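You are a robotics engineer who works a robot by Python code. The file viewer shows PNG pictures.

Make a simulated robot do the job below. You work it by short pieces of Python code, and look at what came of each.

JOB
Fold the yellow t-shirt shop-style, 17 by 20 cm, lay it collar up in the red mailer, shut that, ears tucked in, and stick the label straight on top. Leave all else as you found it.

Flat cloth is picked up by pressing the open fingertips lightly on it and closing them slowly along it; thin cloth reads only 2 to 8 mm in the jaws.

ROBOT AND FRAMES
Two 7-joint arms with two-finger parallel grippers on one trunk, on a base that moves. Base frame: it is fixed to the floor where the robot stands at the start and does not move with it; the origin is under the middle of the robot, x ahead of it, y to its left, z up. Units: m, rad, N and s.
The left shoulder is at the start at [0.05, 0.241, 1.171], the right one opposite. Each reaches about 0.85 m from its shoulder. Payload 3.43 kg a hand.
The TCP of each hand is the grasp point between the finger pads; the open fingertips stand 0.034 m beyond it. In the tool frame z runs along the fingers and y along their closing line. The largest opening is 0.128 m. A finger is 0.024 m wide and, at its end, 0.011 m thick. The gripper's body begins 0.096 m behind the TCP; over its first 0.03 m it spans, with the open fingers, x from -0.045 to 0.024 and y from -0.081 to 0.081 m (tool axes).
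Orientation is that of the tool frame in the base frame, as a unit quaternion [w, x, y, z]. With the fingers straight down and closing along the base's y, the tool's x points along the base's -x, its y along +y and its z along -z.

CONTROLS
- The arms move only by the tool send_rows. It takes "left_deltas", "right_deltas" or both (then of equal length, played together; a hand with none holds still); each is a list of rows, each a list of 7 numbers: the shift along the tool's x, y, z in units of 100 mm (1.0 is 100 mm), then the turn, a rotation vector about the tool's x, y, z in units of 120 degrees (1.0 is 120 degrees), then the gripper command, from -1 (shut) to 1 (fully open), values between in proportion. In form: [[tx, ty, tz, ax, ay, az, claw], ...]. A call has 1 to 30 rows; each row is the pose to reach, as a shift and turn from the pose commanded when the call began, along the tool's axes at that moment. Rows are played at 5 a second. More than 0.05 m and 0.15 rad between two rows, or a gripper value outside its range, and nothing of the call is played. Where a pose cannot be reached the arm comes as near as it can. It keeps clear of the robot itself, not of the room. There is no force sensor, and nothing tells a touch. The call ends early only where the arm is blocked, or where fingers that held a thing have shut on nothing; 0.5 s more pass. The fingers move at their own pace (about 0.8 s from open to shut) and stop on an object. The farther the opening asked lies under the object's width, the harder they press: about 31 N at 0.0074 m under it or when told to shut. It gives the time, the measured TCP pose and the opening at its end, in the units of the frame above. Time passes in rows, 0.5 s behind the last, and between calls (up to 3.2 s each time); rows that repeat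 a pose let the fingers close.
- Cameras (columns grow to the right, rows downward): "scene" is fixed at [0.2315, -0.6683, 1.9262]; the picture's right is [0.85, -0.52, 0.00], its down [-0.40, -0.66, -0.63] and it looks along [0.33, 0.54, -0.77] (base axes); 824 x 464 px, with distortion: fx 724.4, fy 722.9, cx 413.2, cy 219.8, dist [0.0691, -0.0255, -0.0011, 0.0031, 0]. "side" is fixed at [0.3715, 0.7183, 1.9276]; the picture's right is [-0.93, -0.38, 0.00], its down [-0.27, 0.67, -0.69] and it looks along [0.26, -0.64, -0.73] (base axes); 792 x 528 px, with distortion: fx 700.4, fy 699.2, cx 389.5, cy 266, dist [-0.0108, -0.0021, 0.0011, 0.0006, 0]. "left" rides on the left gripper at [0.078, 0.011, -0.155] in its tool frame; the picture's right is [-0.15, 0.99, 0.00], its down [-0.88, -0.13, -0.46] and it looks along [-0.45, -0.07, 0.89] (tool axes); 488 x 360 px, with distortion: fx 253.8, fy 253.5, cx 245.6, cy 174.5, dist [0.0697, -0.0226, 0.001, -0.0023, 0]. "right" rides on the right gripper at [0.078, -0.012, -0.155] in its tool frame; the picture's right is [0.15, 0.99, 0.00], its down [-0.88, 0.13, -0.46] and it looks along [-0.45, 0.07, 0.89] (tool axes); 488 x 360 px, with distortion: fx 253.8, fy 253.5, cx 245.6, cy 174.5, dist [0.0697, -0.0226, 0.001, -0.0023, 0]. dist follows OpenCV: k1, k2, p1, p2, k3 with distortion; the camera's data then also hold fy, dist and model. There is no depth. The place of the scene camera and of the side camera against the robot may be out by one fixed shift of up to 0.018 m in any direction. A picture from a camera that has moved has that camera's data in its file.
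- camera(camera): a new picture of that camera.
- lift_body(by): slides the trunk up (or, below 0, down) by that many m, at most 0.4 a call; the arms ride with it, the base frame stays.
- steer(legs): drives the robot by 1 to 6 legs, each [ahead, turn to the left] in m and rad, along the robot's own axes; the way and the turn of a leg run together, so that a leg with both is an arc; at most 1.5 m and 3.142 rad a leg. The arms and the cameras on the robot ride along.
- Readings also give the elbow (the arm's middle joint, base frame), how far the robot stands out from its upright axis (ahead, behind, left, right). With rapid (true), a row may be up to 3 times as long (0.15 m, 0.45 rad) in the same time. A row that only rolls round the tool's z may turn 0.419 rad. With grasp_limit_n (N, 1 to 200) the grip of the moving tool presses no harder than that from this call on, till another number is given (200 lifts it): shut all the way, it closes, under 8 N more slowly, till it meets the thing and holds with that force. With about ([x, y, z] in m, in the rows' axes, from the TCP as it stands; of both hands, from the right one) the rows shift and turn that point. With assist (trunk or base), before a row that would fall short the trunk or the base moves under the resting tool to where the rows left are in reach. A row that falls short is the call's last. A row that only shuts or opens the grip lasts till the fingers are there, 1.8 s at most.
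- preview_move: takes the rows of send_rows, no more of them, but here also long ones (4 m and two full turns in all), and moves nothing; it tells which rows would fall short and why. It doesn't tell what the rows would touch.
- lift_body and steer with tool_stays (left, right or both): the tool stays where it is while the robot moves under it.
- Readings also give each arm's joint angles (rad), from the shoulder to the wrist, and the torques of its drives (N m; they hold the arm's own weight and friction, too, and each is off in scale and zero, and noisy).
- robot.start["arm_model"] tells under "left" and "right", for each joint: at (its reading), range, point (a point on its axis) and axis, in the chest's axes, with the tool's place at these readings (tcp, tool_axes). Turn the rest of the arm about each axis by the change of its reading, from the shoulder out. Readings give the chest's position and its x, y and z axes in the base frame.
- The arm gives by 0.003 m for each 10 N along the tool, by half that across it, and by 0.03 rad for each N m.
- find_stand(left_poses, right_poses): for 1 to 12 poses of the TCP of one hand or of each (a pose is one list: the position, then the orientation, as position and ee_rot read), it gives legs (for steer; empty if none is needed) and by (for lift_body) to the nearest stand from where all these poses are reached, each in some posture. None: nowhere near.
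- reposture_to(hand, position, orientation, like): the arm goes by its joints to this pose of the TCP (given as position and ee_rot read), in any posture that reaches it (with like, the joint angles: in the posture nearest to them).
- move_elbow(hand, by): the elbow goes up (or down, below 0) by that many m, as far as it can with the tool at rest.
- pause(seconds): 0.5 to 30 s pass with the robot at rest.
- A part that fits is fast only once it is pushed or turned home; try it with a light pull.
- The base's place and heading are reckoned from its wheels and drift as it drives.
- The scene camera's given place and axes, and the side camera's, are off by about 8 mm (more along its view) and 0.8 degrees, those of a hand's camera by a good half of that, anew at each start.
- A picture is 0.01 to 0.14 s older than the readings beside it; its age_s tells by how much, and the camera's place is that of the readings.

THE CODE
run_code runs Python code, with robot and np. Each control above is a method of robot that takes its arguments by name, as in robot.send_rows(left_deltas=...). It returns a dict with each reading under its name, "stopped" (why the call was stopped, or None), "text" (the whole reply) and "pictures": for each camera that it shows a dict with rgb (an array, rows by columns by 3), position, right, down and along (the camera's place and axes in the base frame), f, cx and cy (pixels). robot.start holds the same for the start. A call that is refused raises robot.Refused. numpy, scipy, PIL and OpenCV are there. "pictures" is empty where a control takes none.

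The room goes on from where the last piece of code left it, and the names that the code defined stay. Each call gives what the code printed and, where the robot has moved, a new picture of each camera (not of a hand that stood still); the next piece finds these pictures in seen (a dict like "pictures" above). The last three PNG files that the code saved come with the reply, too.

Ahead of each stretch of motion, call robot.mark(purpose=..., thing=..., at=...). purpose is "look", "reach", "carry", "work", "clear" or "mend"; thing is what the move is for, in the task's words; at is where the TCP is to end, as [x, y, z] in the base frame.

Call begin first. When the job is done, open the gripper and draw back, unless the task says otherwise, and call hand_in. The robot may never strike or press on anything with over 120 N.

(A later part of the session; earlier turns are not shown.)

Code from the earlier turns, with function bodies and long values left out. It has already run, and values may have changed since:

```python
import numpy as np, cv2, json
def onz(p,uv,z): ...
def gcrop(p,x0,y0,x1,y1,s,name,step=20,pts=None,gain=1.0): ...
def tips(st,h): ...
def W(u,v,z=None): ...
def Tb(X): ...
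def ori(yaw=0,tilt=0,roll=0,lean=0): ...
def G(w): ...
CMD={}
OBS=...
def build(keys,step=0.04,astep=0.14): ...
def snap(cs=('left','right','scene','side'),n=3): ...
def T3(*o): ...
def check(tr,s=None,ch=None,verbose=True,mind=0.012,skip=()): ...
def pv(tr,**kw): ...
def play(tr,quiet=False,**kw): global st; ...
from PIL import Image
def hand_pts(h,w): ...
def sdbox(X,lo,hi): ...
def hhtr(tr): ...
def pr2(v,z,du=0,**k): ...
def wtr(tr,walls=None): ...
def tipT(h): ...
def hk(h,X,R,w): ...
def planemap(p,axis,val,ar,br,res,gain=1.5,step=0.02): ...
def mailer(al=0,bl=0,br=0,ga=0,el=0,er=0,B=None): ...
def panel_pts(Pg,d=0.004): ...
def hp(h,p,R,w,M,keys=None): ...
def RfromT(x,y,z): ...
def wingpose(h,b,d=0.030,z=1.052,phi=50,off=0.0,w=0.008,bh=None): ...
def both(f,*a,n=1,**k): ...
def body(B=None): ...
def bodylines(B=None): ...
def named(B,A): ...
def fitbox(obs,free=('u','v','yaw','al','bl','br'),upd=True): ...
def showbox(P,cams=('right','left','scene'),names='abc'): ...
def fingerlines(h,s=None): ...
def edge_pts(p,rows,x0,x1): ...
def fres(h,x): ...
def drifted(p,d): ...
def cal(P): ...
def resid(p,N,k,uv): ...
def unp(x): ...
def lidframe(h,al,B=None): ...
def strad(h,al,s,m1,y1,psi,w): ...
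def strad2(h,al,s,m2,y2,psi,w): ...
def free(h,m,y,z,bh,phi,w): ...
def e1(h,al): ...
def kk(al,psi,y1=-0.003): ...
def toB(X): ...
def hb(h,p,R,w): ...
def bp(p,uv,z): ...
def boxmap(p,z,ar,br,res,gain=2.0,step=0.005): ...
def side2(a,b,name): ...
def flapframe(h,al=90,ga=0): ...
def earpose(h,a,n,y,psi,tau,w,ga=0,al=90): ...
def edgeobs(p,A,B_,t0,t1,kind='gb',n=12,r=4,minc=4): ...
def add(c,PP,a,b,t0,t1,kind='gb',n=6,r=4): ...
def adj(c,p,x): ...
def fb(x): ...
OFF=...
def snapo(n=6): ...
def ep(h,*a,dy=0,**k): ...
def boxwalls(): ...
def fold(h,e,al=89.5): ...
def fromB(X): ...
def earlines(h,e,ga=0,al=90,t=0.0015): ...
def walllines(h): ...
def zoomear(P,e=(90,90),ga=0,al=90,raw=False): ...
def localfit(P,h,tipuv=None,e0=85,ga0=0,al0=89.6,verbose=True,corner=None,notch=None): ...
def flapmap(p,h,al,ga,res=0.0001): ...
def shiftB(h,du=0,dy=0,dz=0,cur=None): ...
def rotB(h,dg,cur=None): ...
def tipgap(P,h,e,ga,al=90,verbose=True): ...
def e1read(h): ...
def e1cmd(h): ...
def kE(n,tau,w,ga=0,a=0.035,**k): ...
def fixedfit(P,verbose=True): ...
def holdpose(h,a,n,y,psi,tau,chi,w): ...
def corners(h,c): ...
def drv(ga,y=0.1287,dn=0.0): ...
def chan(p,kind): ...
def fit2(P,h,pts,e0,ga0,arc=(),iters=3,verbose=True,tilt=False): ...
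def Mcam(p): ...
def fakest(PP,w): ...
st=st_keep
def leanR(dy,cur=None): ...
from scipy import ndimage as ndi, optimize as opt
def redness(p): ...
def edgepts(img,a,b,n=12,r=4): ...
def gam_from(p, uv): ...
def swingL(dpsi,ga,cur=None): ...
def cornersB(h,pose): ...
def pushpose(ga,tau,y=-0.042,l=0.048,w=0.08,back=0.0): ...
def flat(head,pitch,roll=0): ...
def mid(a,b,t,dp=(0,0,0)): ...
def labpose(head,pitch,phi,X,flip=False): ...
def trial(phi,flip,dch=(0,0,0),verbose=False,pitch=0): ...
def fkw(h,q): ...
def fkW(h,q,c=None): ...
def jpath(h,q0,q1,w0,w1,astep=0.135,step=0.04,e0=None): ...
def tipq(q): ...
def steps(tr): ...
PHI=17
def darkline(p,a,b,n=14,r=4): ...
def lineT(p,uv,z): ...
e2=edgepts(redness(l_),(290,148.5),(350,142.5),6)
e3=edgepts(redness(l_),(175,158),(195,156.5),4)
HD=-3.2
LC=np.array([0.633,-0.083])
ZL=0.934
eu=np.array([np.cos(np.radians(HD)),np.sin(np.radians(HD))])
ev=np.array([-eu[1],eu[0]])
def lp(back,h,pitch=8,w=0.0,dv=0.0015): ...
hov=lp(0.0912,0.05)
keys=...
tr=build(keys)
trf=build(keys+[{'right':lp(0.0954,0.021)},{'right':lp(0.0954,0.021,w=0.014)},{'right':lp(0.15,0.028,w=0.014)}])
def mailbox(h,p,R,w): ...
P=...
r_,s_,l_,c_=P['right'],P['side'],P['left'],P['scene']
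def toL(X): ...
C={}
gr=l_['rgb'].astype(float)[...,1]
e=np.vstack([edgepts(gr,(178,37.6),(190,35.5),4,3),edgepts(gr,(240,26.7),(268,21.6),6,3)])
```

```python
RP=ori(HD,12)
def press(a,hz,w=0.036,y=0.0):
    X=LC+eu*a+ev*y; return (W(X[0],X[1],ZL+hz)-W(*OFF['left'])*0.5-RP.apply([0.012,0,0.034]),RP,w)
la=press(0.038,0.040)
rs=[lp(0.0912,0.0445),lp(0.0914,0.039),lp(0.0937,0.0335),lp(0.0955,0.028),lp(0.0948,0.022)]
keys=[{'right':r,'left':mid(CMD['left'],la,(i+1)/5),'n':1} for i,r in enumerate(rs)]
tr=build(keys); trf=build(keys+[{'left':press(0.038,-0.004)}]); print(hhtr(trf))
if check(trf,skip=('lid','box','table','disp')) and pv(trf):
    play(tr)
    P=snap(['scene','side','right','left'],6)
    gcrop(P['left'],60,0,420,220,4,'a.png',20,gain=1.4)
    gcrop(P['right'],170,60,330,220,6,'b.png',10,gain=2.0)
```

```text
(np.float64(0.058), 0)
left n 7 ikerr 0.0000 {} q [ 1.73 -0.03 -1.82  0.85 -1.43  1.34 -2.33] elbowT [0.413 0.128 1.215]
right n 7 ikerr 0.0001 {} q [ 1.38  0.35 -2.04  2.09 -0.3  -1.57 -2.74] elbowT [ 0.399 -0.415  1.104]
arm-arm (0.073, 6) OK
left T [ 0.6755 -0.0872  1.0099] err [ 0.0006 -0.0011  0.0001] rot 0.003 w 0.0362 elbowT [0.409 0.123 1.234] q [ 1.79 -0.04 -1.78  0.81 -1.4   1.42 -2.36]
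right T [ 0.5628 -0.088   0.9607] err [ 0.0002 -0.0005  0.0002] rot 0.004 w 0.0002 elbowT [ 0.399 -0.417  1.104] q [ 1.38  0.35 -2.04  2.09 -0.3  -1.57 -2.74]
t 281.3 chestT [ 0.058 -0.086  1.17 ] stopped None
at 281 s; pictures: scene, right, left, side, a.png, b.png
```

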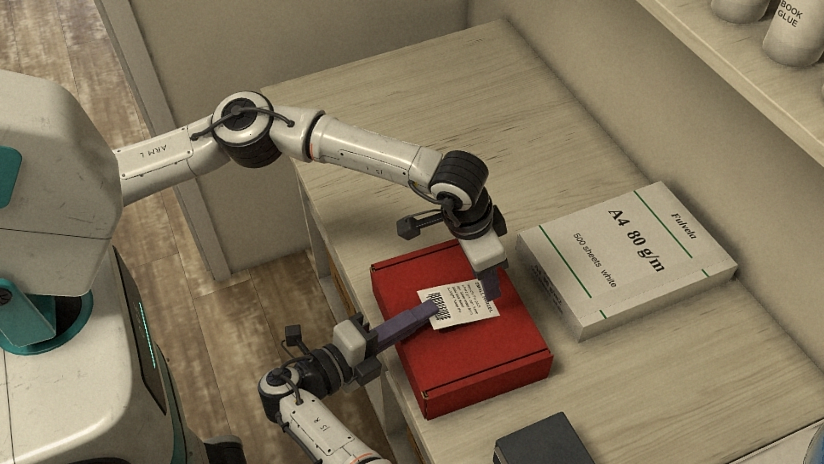

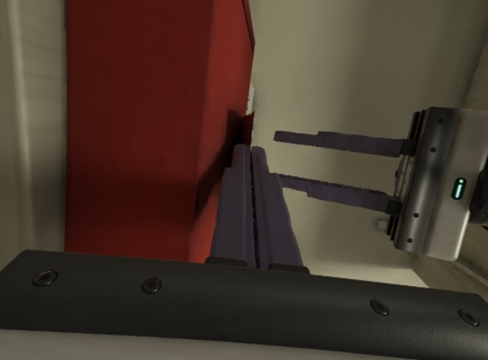

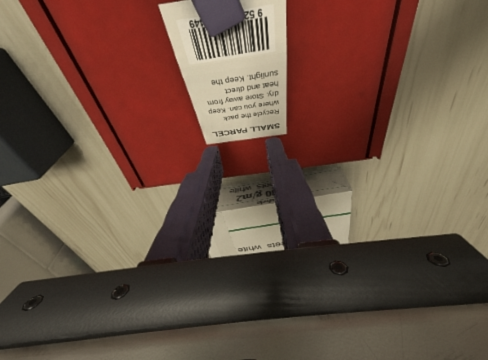

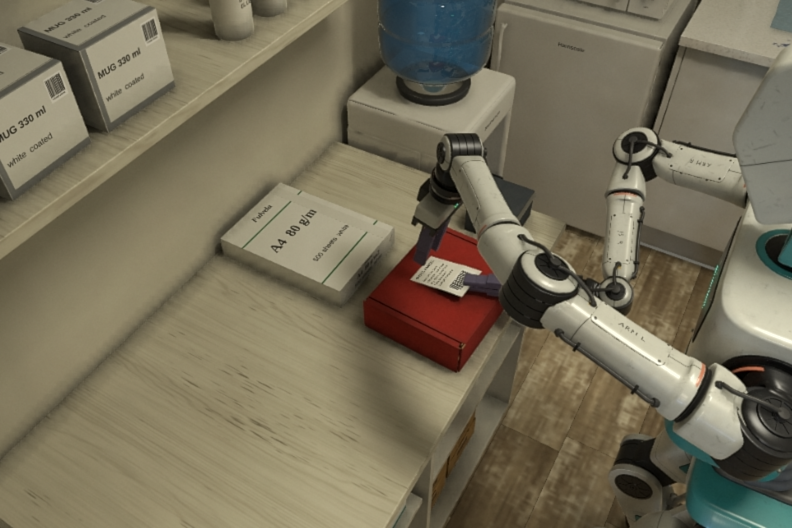

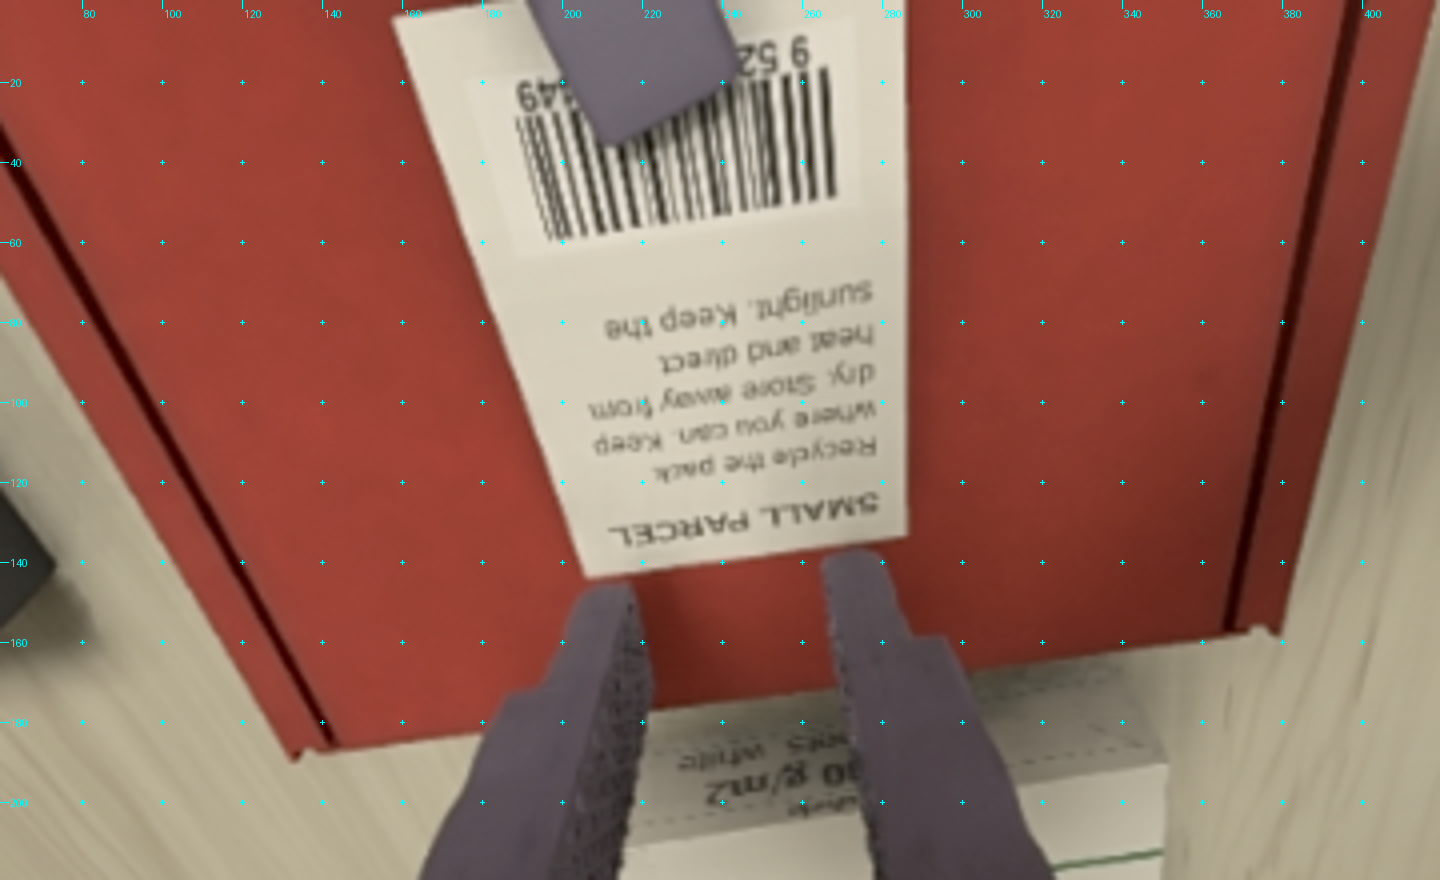

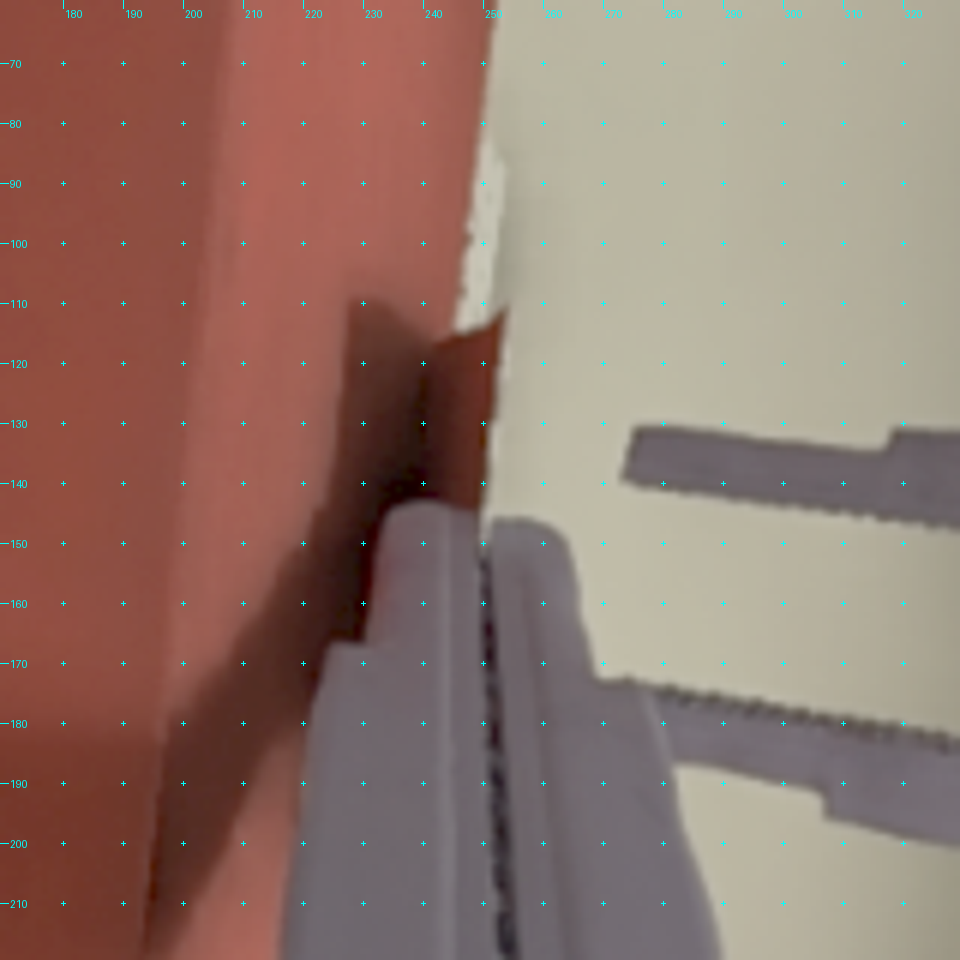

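```python
l_=P['left']; gr=l_['rgb'].astype(float)[...,1]
e=edgepts(gr,(222,141.6),(262,136.3),10,2.5); m,a,_=lineT(l_,e,ZL); print('far edge',toL(np.r_[m,ZL]),a, toL(Tb(onz(l_,(206,143.8),ZL))),toL(Tb(onz(l_,(286.2,133),ZL))))
print('gaps',lineT(l_,darkline(l_,(66,45),(138,178)),0.933),lineT(l_,darkline(l_,(396,5),(368,150)),0.933))
keys=[{'left':press(0.040,0.022),'n':1},{'left':press(0.040,0.009),'right':lp(0.0944,0.021),'n':1},{'left':press(0.040,0.003),'right':lp(0.0938,0.020),'n':1},{'left':press(0.040,-0.005),'n':2}]
tr=build(keys)
if check(tr,skip=('lid','box','table','disp')) and pv(tr):
    robot.mark(purpose='work',thing='label',at=list(map(float,tr['left'][-1][0])))
    play(tr)
    P=snap(['scene','side','right','left'],6)
    gcrop(P['left'],60,0,420,240,4,'a.png',20,gain=1.4)
    gcrop(P['right'],170,60,330,220,6,'b.png',10,gain=2.0)
    print([toL(Tb(x)) for x in tips(st,'left')],st['left_joint torques'])
```

```text
far edge [ 0.0604 -0.0038  0.    ] 86.30526734388751 [ 0.0598 -0.0382 -0.    ] [ 0.0603  0.0377 -0.    ]
gaps (array([ 0.6466, -0.2001]), np.float64(-3.3183895293897154), np.float64(4.360658628624414e-05)) (array([0.6665, 0.0315]), np.float64(-3.1401978009574103), np.float64(7.476224108903295e-05))
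left n 5 ikerr 0.0000 {} q [ 1.73 -0.04 -1.81  0.84 -1.44  1.35 -2.34] elbowT [0.413 0.126 1.213]
right n 5 ikerr 0.0000 {} q [ 1.37  0.35 -2.04  2.08 -0.31 -1.57 -2.74] elbowT [ 0.399 -0.415  1.103]
arm-arm (0.074, 4) OK
left T [ 0.6772 -0.0868  0.9719] err [ 0.0004 -0.0007  0.0071] rot 0.005 w 0.0362 elbowT [0.413 0.125 1.215] q [ 1.73 -0.04 -1.8   0.83 -1.44  1.36 -2.34]
right T [ 0.564  -0.0875  0.9589] err [0.0003 0.     0.0004] rot 0.003 w 0.0002 elbowT [ 0.399 -0.416  1.103] q [ 1.37  0.35 -2.04  2.08 -0.3  -1.57 -2.74]
t 282.5 chestT [ 0.057 -0.086  1.17 ] stopped None
[array([ 0.0633, -0.0196,  0.0073]), array([ 0.0398, -0.0195,  0.0022]), array([0.0633, 0.0166, 0.0072]), array([0.0399, 0.0167, 0.0021])] [10.35, 1.12, 0.36, 0.04, -0.26, -0.26, 0.0]
at 283 s; pictures: scene, left, side, a.png, b.png
```

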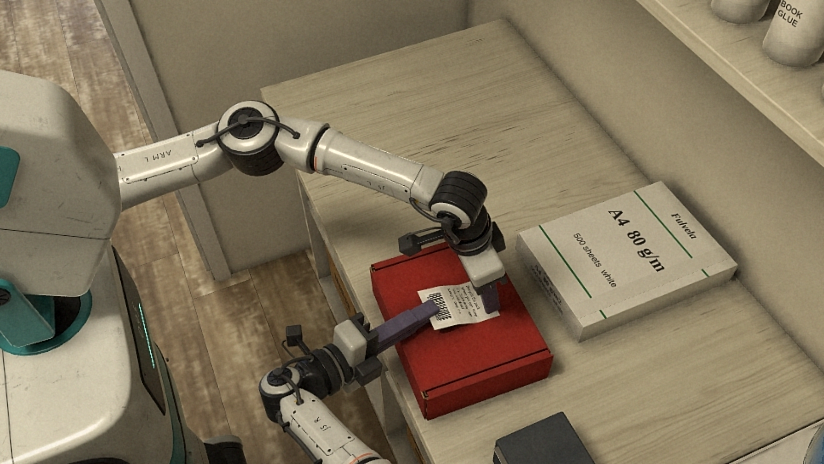

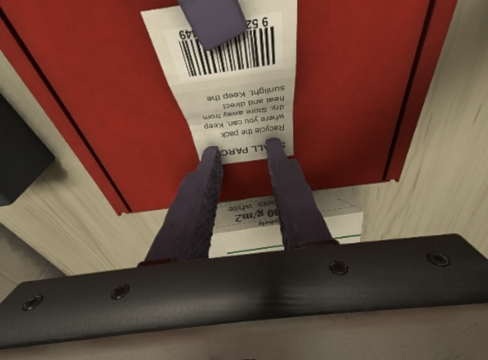

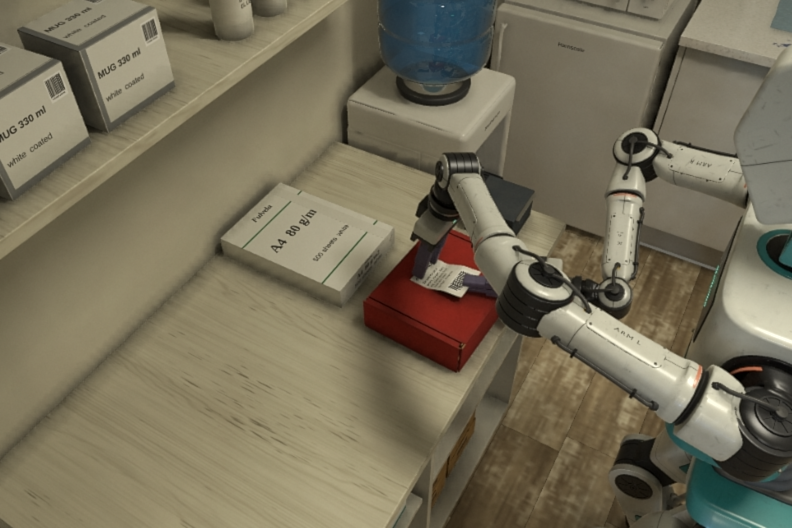

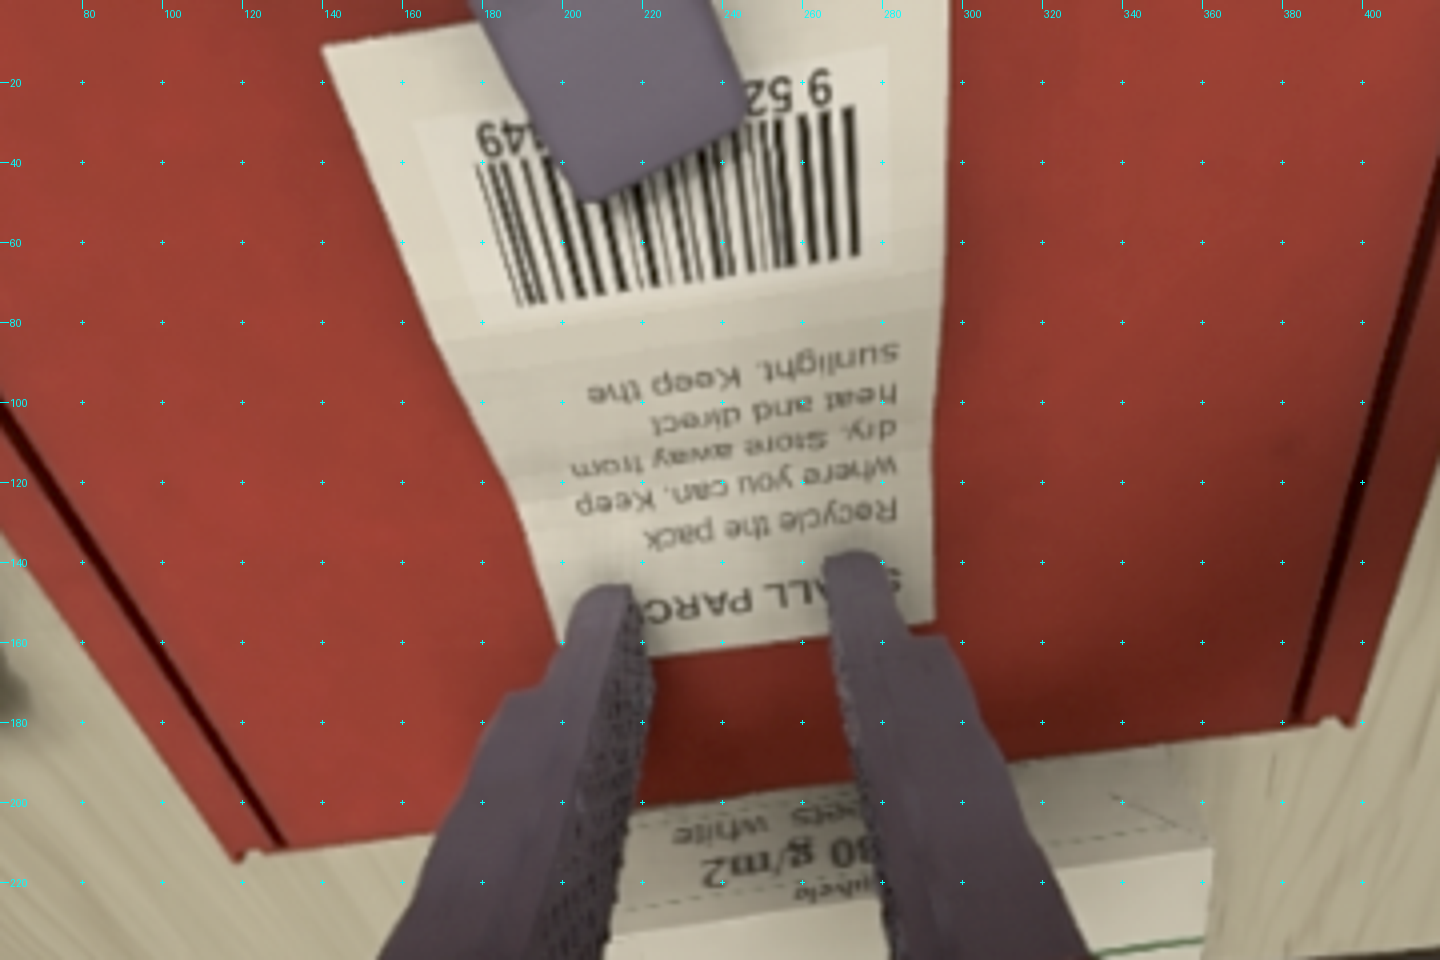

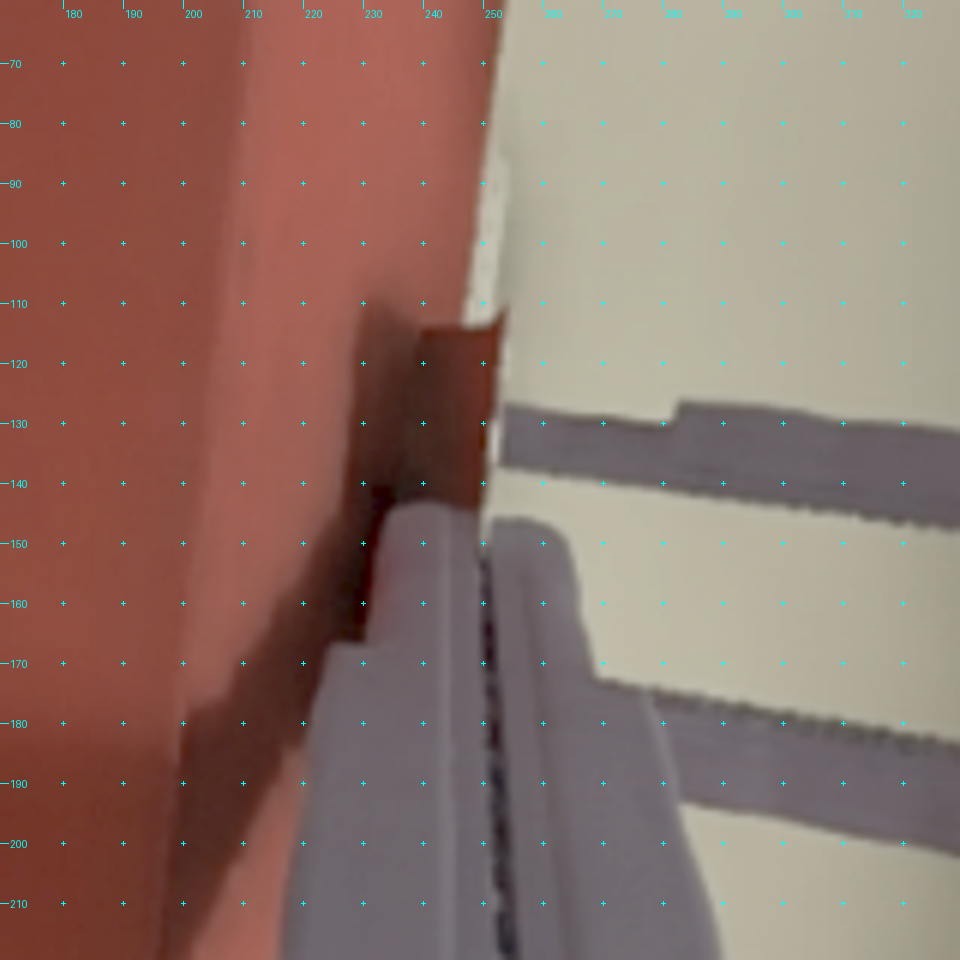

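```python
o1=lp(0.0938,0.0225,w=0.015); o2=lp(0.094,0.0245,w=0.015)
restR=(*labpose(2,8,PHI+3,(0.50,-0.25,1.02)),0.10)
keys=[{'right':o1,'n':1},{'right':o2,'n':2},{'right':lp(0.108,0.0262,w=0.015),'n':1},{'right':lp(0.132,0.030,w=0.015,dv=-0.004),'n':2},{'right':lp(0.16,0.05,w=0.03,dv=-0.05),'n':2},{'right':restR,'n':4}]
tr=build(keys); print([mailbox('right',*x) for x in tr['right']],hhtr(dict(tr,left=[CMD['left']]*len(tr['right']))))
if check(tr,skip=('lid','box','table')) and pv(tr):
    robot.mark(purpose='clear',thing='label',at=list(map(float,restR[0])))
    play({'right':tr['right'][:6]})
    P=snap(['scene','side','right','left'],6)
    gcrop(P['left'],60,0,420,240,4,'a.png',20,gain=1.4)
    gcrop(P['right'],170,60,330,220,6,'b.png',10,gain=2.0)
    trRest={'right':tr['right'][6:]}
```

```text
[0.0012, 0.0022, 0.0032, 0.0049, 0.0068, 0.0087, 0.0175, 0.0238, 0.0243, 0.0268, 0.0369, 0.0566] (np.float64(0.059), 2)
right n 12 ikerr 0.0404 {} q [ 1.76  1.25 -2.55  2.49 -0.9  -1.   -2.54] elbowT [ 0.218 -0.617  1.174]
arm-arm (0.076, 2) NOT OK
at 283 s; pictures: none, as the robot has not moved
```

```python
restR=(*labpose(10,12,PHI+8,(0.52,-0.255,1.015)),0.10)
keys=[{'right':o1,'n':1},{'right':o2,'n':2},{'right':lp(0.108,0.0262,w=0.015),'n':1},{'right':lp(0.132,0.030,w=0.015,dv=-0.004),'n':2},{'right':(*labpose(1,10,PHI+2,(0.538,-0.125,0.985)),0.03),'n':2},{'right':restR,'n':4}]
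tr=build(keys); print([mailbox('right',*x) for x in tr['right']],hhtr(dict(tr,left=[CMD['left']]*len(tr['right']))))
if check(tr,skip=('lid','box','table')) and pv(tr):
    robot.mark(purpose='clear',thing='label',at=list(map(float,restR[0])))
    play({'right':tr['right'][:6]})
    P=snap(['scene','side','right','left'],6)
    gcrop(P['left'],60,0,420,240,4,'a.png',20,gain=1.4)
    gcrop(P['right'],170,60,330,220,6,'b.png',10,gain=2.0)
    trRest={'right':tr['right'][6:]}
```

```text
[0.0012, 0.0022, 0.0032, 0.0049, 0.0068, 0.0087, 0.0164, 0.0247, 0.0232, 0.0224, 0.0288, 0.0539] (np.float64(0.059), 2)
right n 12 ikerr 0.0082 {} q [ 2.04  1.54 -2.54  2.48 -0.67 -0.38 -2.69] elbowT [ 0.134 -0.636  1.165]
arm-arm (0.076, 2) NOT OK
at 283 s; pictures: none, as the robot has not moved
```

```python
for X,hd,pt in (((0.54,-0.24,1.0),18,8),((0.55,-0.27,1.0),22,8),((0.53,-0.25,0.99),22,5),((0.53,-0.23,0.99),14,4)):
    restR=(*labpose(hd,pt,PHI,X),0.08)
    keys=[{'right':o1,'n':1},{'right':o2,'n':2},{'right':lp(0.108,0.0262,w=0.015),'n':1},{'right':lp(0.132,0.030,w=0.015,dv=-0.004),'n':2},{'right':(*labpose(3,8,PHI,(0.545,-0.125,0.98)),0.03),'n':2},{'right':restR,'n':4}]
    tr=build(keys); print(X,hd,[mailbox('right',*x) for x in tr['right'][6:]]); check(tr,skip=('lid','box','table'))
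```

```text
(0.54, -0.24, 1.0) 18 [0.013, 0.0179, 0.0167, 0.0157, 0.0172, 0.0329]
right n 12 ikerr 0.0002 {} q [ 1.82  1.35 -2.44  2.39 -0.94 -0.58 -2.46] elbowT [ 0.191 -0.626  1.175]
arm-arm (0.076, 2) OK
(0.55, -0.27, 1.0) 22 [0.013, 0.0179, 0.0164, 0.0171, 0.0273, 0.0612]
right n 12 ikerr 0.0001 {} q [ 1.83  1.47 -2.38  2.27 -1.35 -0.35 -2.06] elbowT [ 0.155 -0.634  1.167]
arm-arm (0.076, 2) OK
(0.53, -0.25, 0.99) 22 [0.013, 0.0179, 0.0144, 0.0126, 0.0114, 0.0396]
right n 12 ikerr 0.0002 {} q [ 1.79  1.41 -2.48  2.32 -1.34 -0.54 -2.16] elbowT [ 0.174 -0.63   1.168]
arm-arm (0.076, 2) OK
(0.53, -0.23, 0.99) 14 [0.013, 0.0179, 0.0147, 0.0116, 0.009, 0.0182]
right n 12 ikerr 0.0001 {} q [ 1.7   1.21 -2.49  2.41 -1.   -0.9  -2.48] elbowT [ 0.23  -0.612  1.17 ]
arm-arm (0.076, 2) OK
at 283 s; pictures: none, as the robot has not moved
```

```python
restR=(*labpose(27,8,PHI,(0.54,-0.285,1.015)),0.10)
keys=[{'right':o1,'n':1},{'right':o2,'n':2},{'right':lp(0.108,0.0262,w=0.015),'n':1},{'right':lp(0.132,0.030,w=0.015,dv=-0.004),'n':2},{'right':(*labpose(4,8,PHI,(0.535,-0.125,0.982)),0.03),'n':2},{'right':restR,'n':5}]
tr=build(keys); lo,hi=map(np.array,OBS['disp']); print([mailbox('right',*x) for x in tr['right']],[round(float(sdbox(Tb(p+R.apply(hand_pts('right',w))),lo,hi).min()),3) for p,R,w in tr['right'][-3:]])
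if check(tr,skip=('lid','box','table')) and pv(tr):
    robot.mark(purpose='clear',thing='label',at=list(map(float,restR[0])))
    play({'right':tr['right'][:6]})
    P=snap(['scene','side','right','left'],6)
    gcrop(P['left'],60,0,420,240,4,'a.png',20,gain=1.4)
    gcrop(P['right'],170,60,330,220,6,'b.png',10,gain=2.0)
    trRest={'right':tr['right'][6:]}
```

```text
[0.0012, 0.0022, 0.0032, 0.0049, 0.0068, 0.0087, 0.0149, 0.0218, 0.0217, 0.0213, 0.0236, 0.0478, 0.0795] [0.057, 0.031, 0.011]
right n 13 ikerr 0.0002 {} q [ 1.88  1.59 -2.34  2.23 -2.18 -0.23 -1.24] elbowT [ 0.122 -0.637  1.16 ]
arm-arm (0.076, 2) OK
left T [ 0.6771 -0.0869  0.9719] err [ 0.0003 -0.0007  0.0071] rot 0.005 w 0.0362 elbowT [0.413 0.125 1.215] q [ 1.73 -0.04 -1.8   0.83 -1.44  1.36 -2.34]
right T [ 0.5252 -0.0908  0.9688] err [0.0001 0.0001 0.0003] rot 0.003 w 0.0152 elbowT [ 0.398 -0.413  1.098] q [ 1.36  0.34 -2.05  2.2  -0.32 -1.7  -2.77]
t 284.8 chestT [ 0.057 -0.086  1.17 ] stopped None
at 285 s; pictures: scene, right, side, a.png, b.png
```

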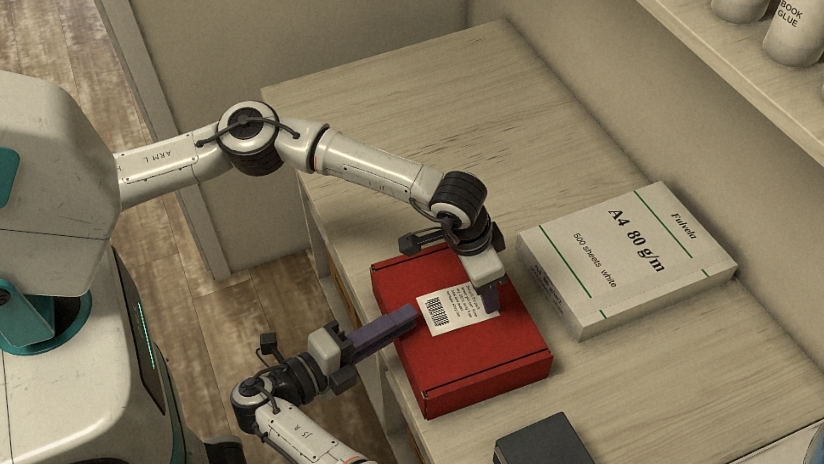

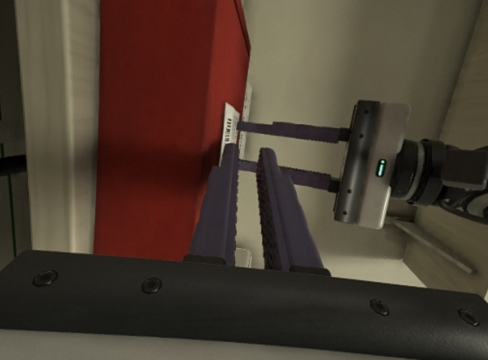

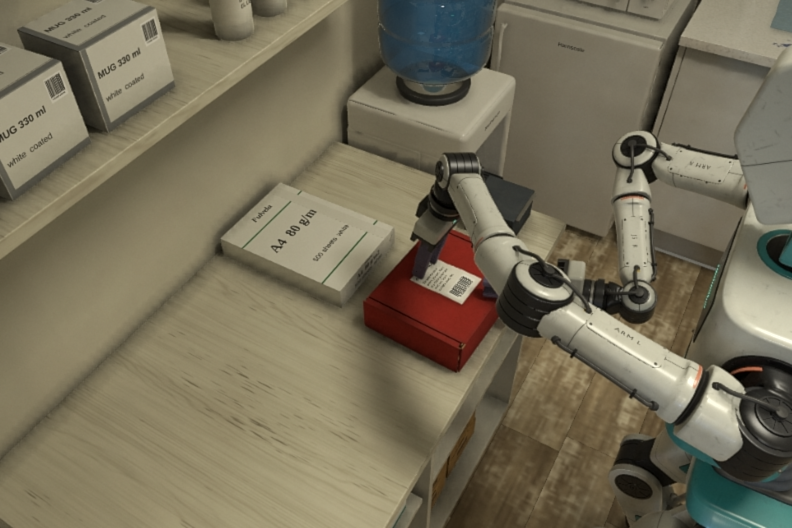

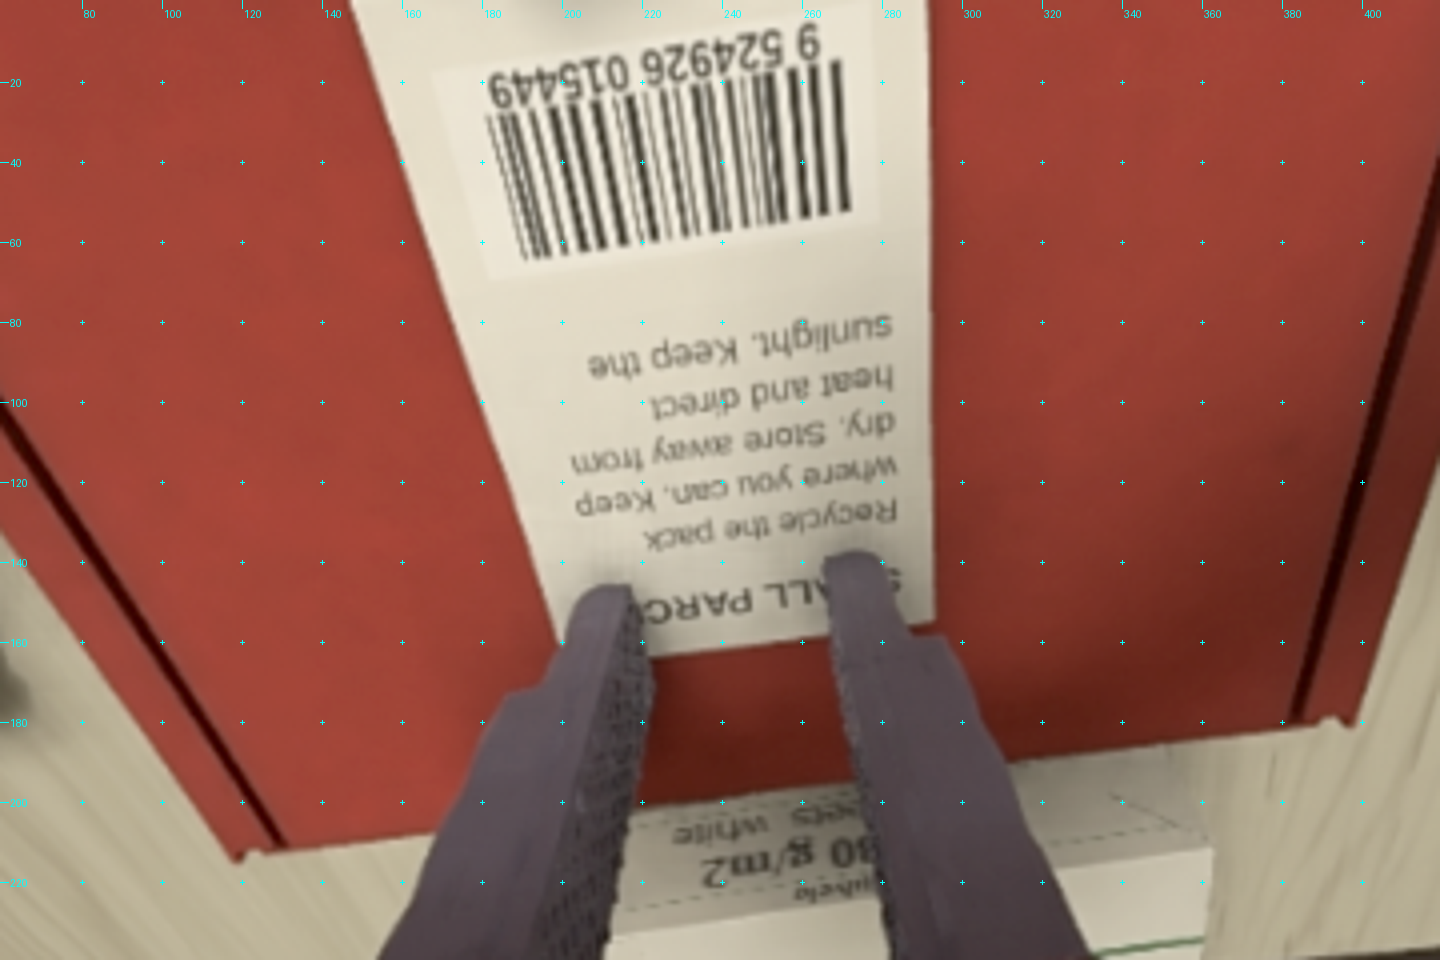

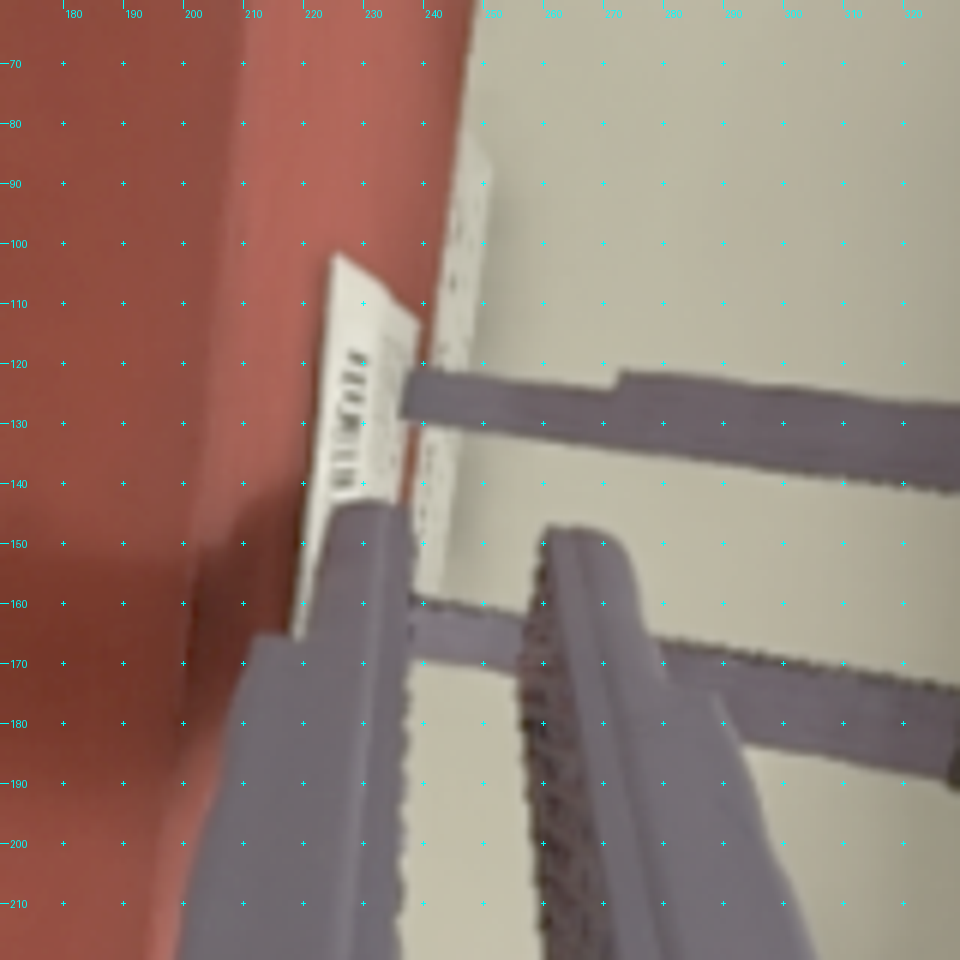

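```python
restR=(*labpose(21,7,PHI,(0.54,-0.268,1.012)),0.10)
rr=build([{'right':(*labpose(4,8,PHI,(0.535,-0.125,0.982)),0.03),'n':2},{'right':restR,'n':6}])['right']
def dab(a0,a1):
    return [press(a0,0.003),press(a0+0.15*(a1-a0),0.011),press(a0+0.85*(a1-a0),0.011),press(a1,0.003),press(a1,-0.006),press(a1,-0.006),press(a1,-0.006)]
ll=dab(0.040,0.001)+dab(0.001,-0.037)
rr=rr+[rr[-1]]*(len(ll)-len(rr)); tr={'left':ll,'right':rr}
print(steps(tr),hhtr(tr),[mailbox('right',*x) for x in rr[:8]])
if check(tr,skip=('lid','box','table')) and pv(tr):
    robot.mark(purpose='work',thing='label',at=list(map(float,ll[-1][0])))
    play(tr)
    P=snap(['scene','side','right','left'],6)
    gcrop(P['left'],60,40,420,280,4,'a.png',20,gain=1.4)
    print([toL(Tb(x)) for x in tips(st,'left')],st['left_joint torques'])
```

```text
{'left': (np.float64(0.027), 0.0), 'right': (np.float64(0.027), 0.063)} (np.float64(0.063), 3) [0.0149, 0.0218, 0.0209, 0.0195, 0.0197, 0.0209, 0.0377, 0.0603]
left n 14 ikerr 0.0002 {} q [ 1.8   0.14 -1.83  1.34 -1.48  1.32 -2.02] elbowT [0.408 0.182 1.237]
right n 14 ikerr 0.0001 {} q [ 1.87  1.52 -2.41  2.33 -1.24 -0.35 -2.18] elbowT [ 0.142 -0.636  1.165]
arm-arm (0.118, 0) OK
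left T [ 0.6005 -0.0825  0.9717] err [ 0.0005 -0.0007  0.0079] rot 0.006 w 0.0362 elbowT [0.409 0.182 1.238] q [ 1.81  0.14 -1.81  1.34 -1.48  1.34 -2.02]
right T [ 0.5132 -0.2884  1.0151] err [-0.0002  0.0005 -0.0009] rot 0.006 w 0.1002 elbowT [ 0.141 -0.636  1.159] q [ 1.57  1.52 -2.11  2.34 -1.24 -0.35 -2.2 ]
t 287.7 chestT [ 0.057 -0.086  1.169] stopped None
[array([-0.0135, -0.0194,  0.007 ]), array([-0.0369, -0.0194,  0.0019]), array([-0.0135,  0.0168,  0.0071]), array([-0.0369,  0.0168,  0.0019])] [9.14, -0.13, 0.68, -0.08, 0.28, -0.07, -0.02]
at 288 s; pictures: scene, right, left, side, a.png
```

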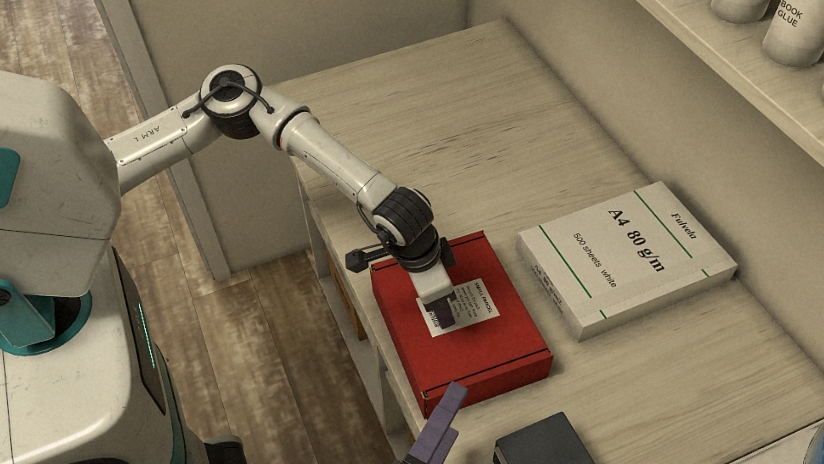

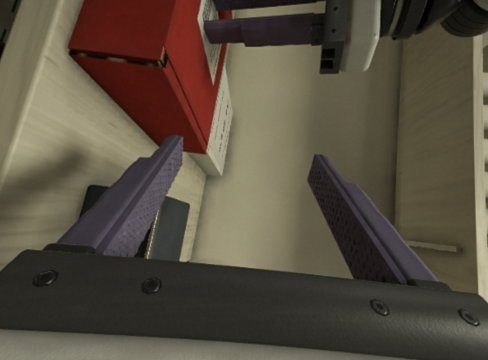

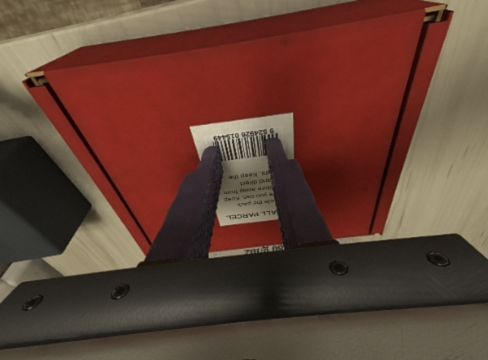

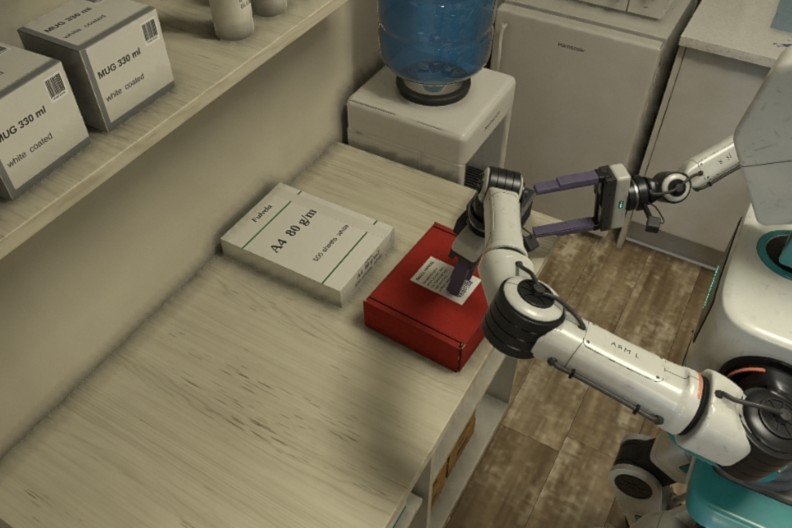

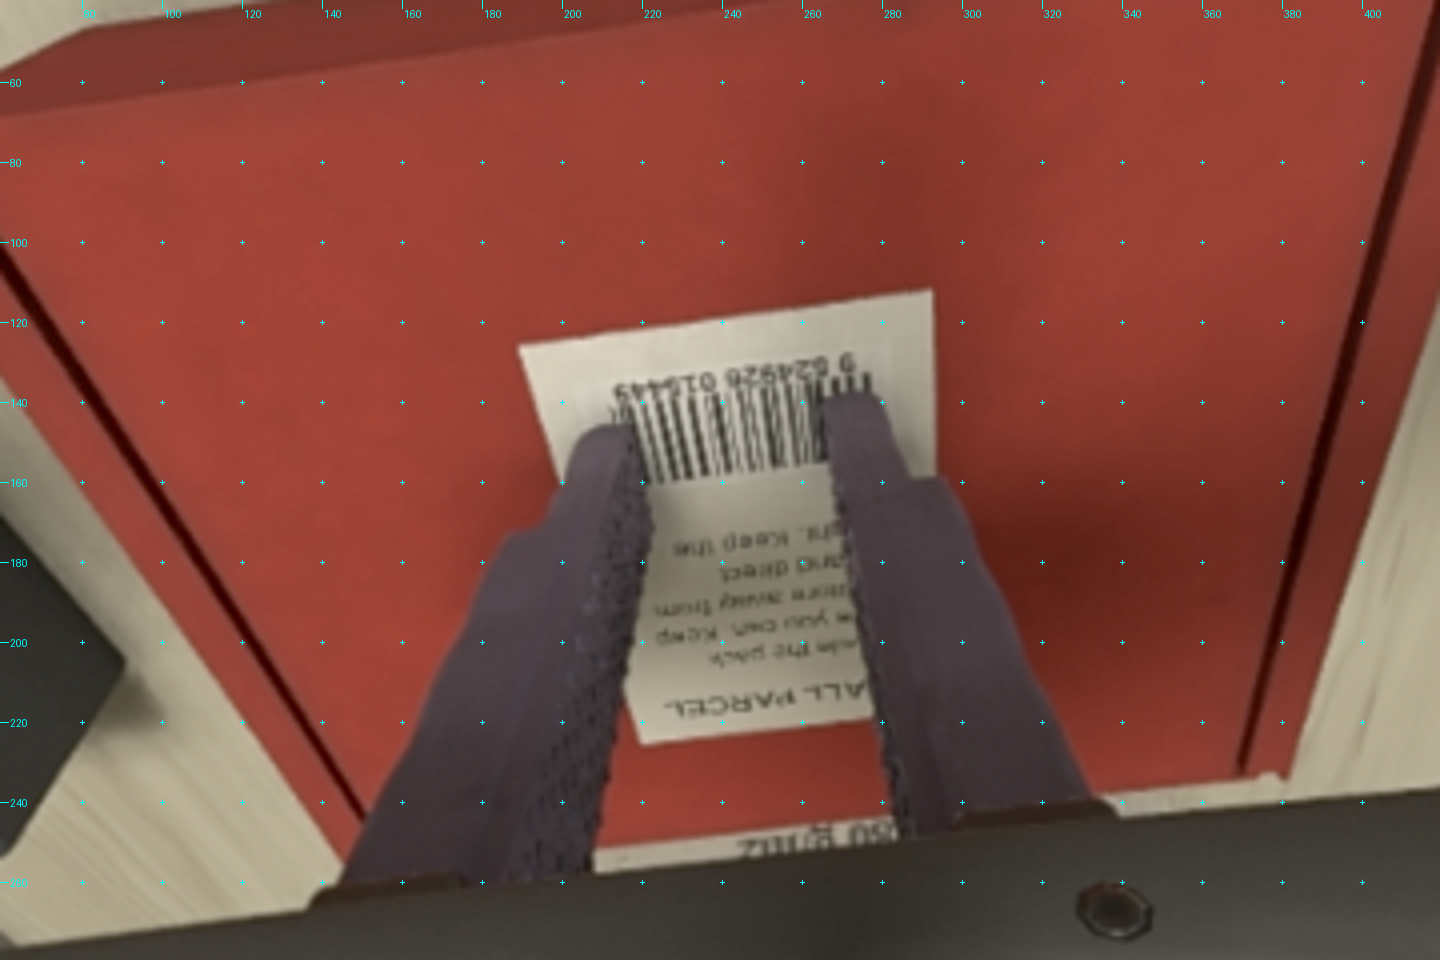

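```python
Pb=P
def labrel(P):
    l_=P['left']; gr=l_['rgb'].astype(float)[...,1]; return l_,gr
ll=[press(-0.037+0.004*i,-0.006) for i in (1,2,3,4)]
tr={'left':ll}
if pv(tr):
    robot.mark(purpose='work',thing='label',at=list(map(float,ll[-1][0])))
    play(tr)
    P=snap(['scene','side','right','left'],6)
    gcrop(P['left'],60,0,420,280,4,'a.png',20,gain=1.4)
    print([toL(Tb(x)) for x in tips(st,'left')],st['left_joint torques'])
    def dif(c,box,s):
        x0,y0,x1,y1=box; a=P[c]['rgb'].astype(float); b=Pb[c]['rgb'].astype(float); d=np.clip(128+2*(a-b*a.mean()/b.mean()),0,255).astype(np.uint8)[y0:y1,x0:x1]
        return Image.fromarray(d).resize((d.shape[1]*s,d.shape[0]*s),Image.BICUBIC)
    dif('scene',(350,210,580,440),4).save('b.png'); dif('left',(0,0,488,280),3).save('c.png')
```

```text
left T [ 0.613  -0.0841  0.9718] err [-0.0029 -0.0014  0.008 ] rot 0.005 w 0.0362 elbowT [0.41  0.173 1.233] q [ 1.79  0.12 -1.81  1.25 -1.47  1.35 -2.08]
right T [ 0.5126 -0.2885  1.0156] err [-0.0008  0.0004 -0.0004] rot 0.006 w 0.1002 elbowT [ 0.141 -0.636  1.159] q [ 1.57  1.52 -2.11  2.34 -1.24 -0.34 -2.2 ]
t 288.8 chestT [ 0.056 -0.086  1.169] stopped None
[array([-0.0013, -0.0203,  0.0069]), array([-0.0247, -0.0203,  0.002 ]), array([-0.0012,  0.0159,  0.007 ]), array([-0.0247,  0.0159,  0.0021])] [10.27, 0.74, 0.68, -1.4, -1.15, -0.89, -0.08]
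at 289 s; pictures: scene, left, side, a.png, b.png, c.png
```

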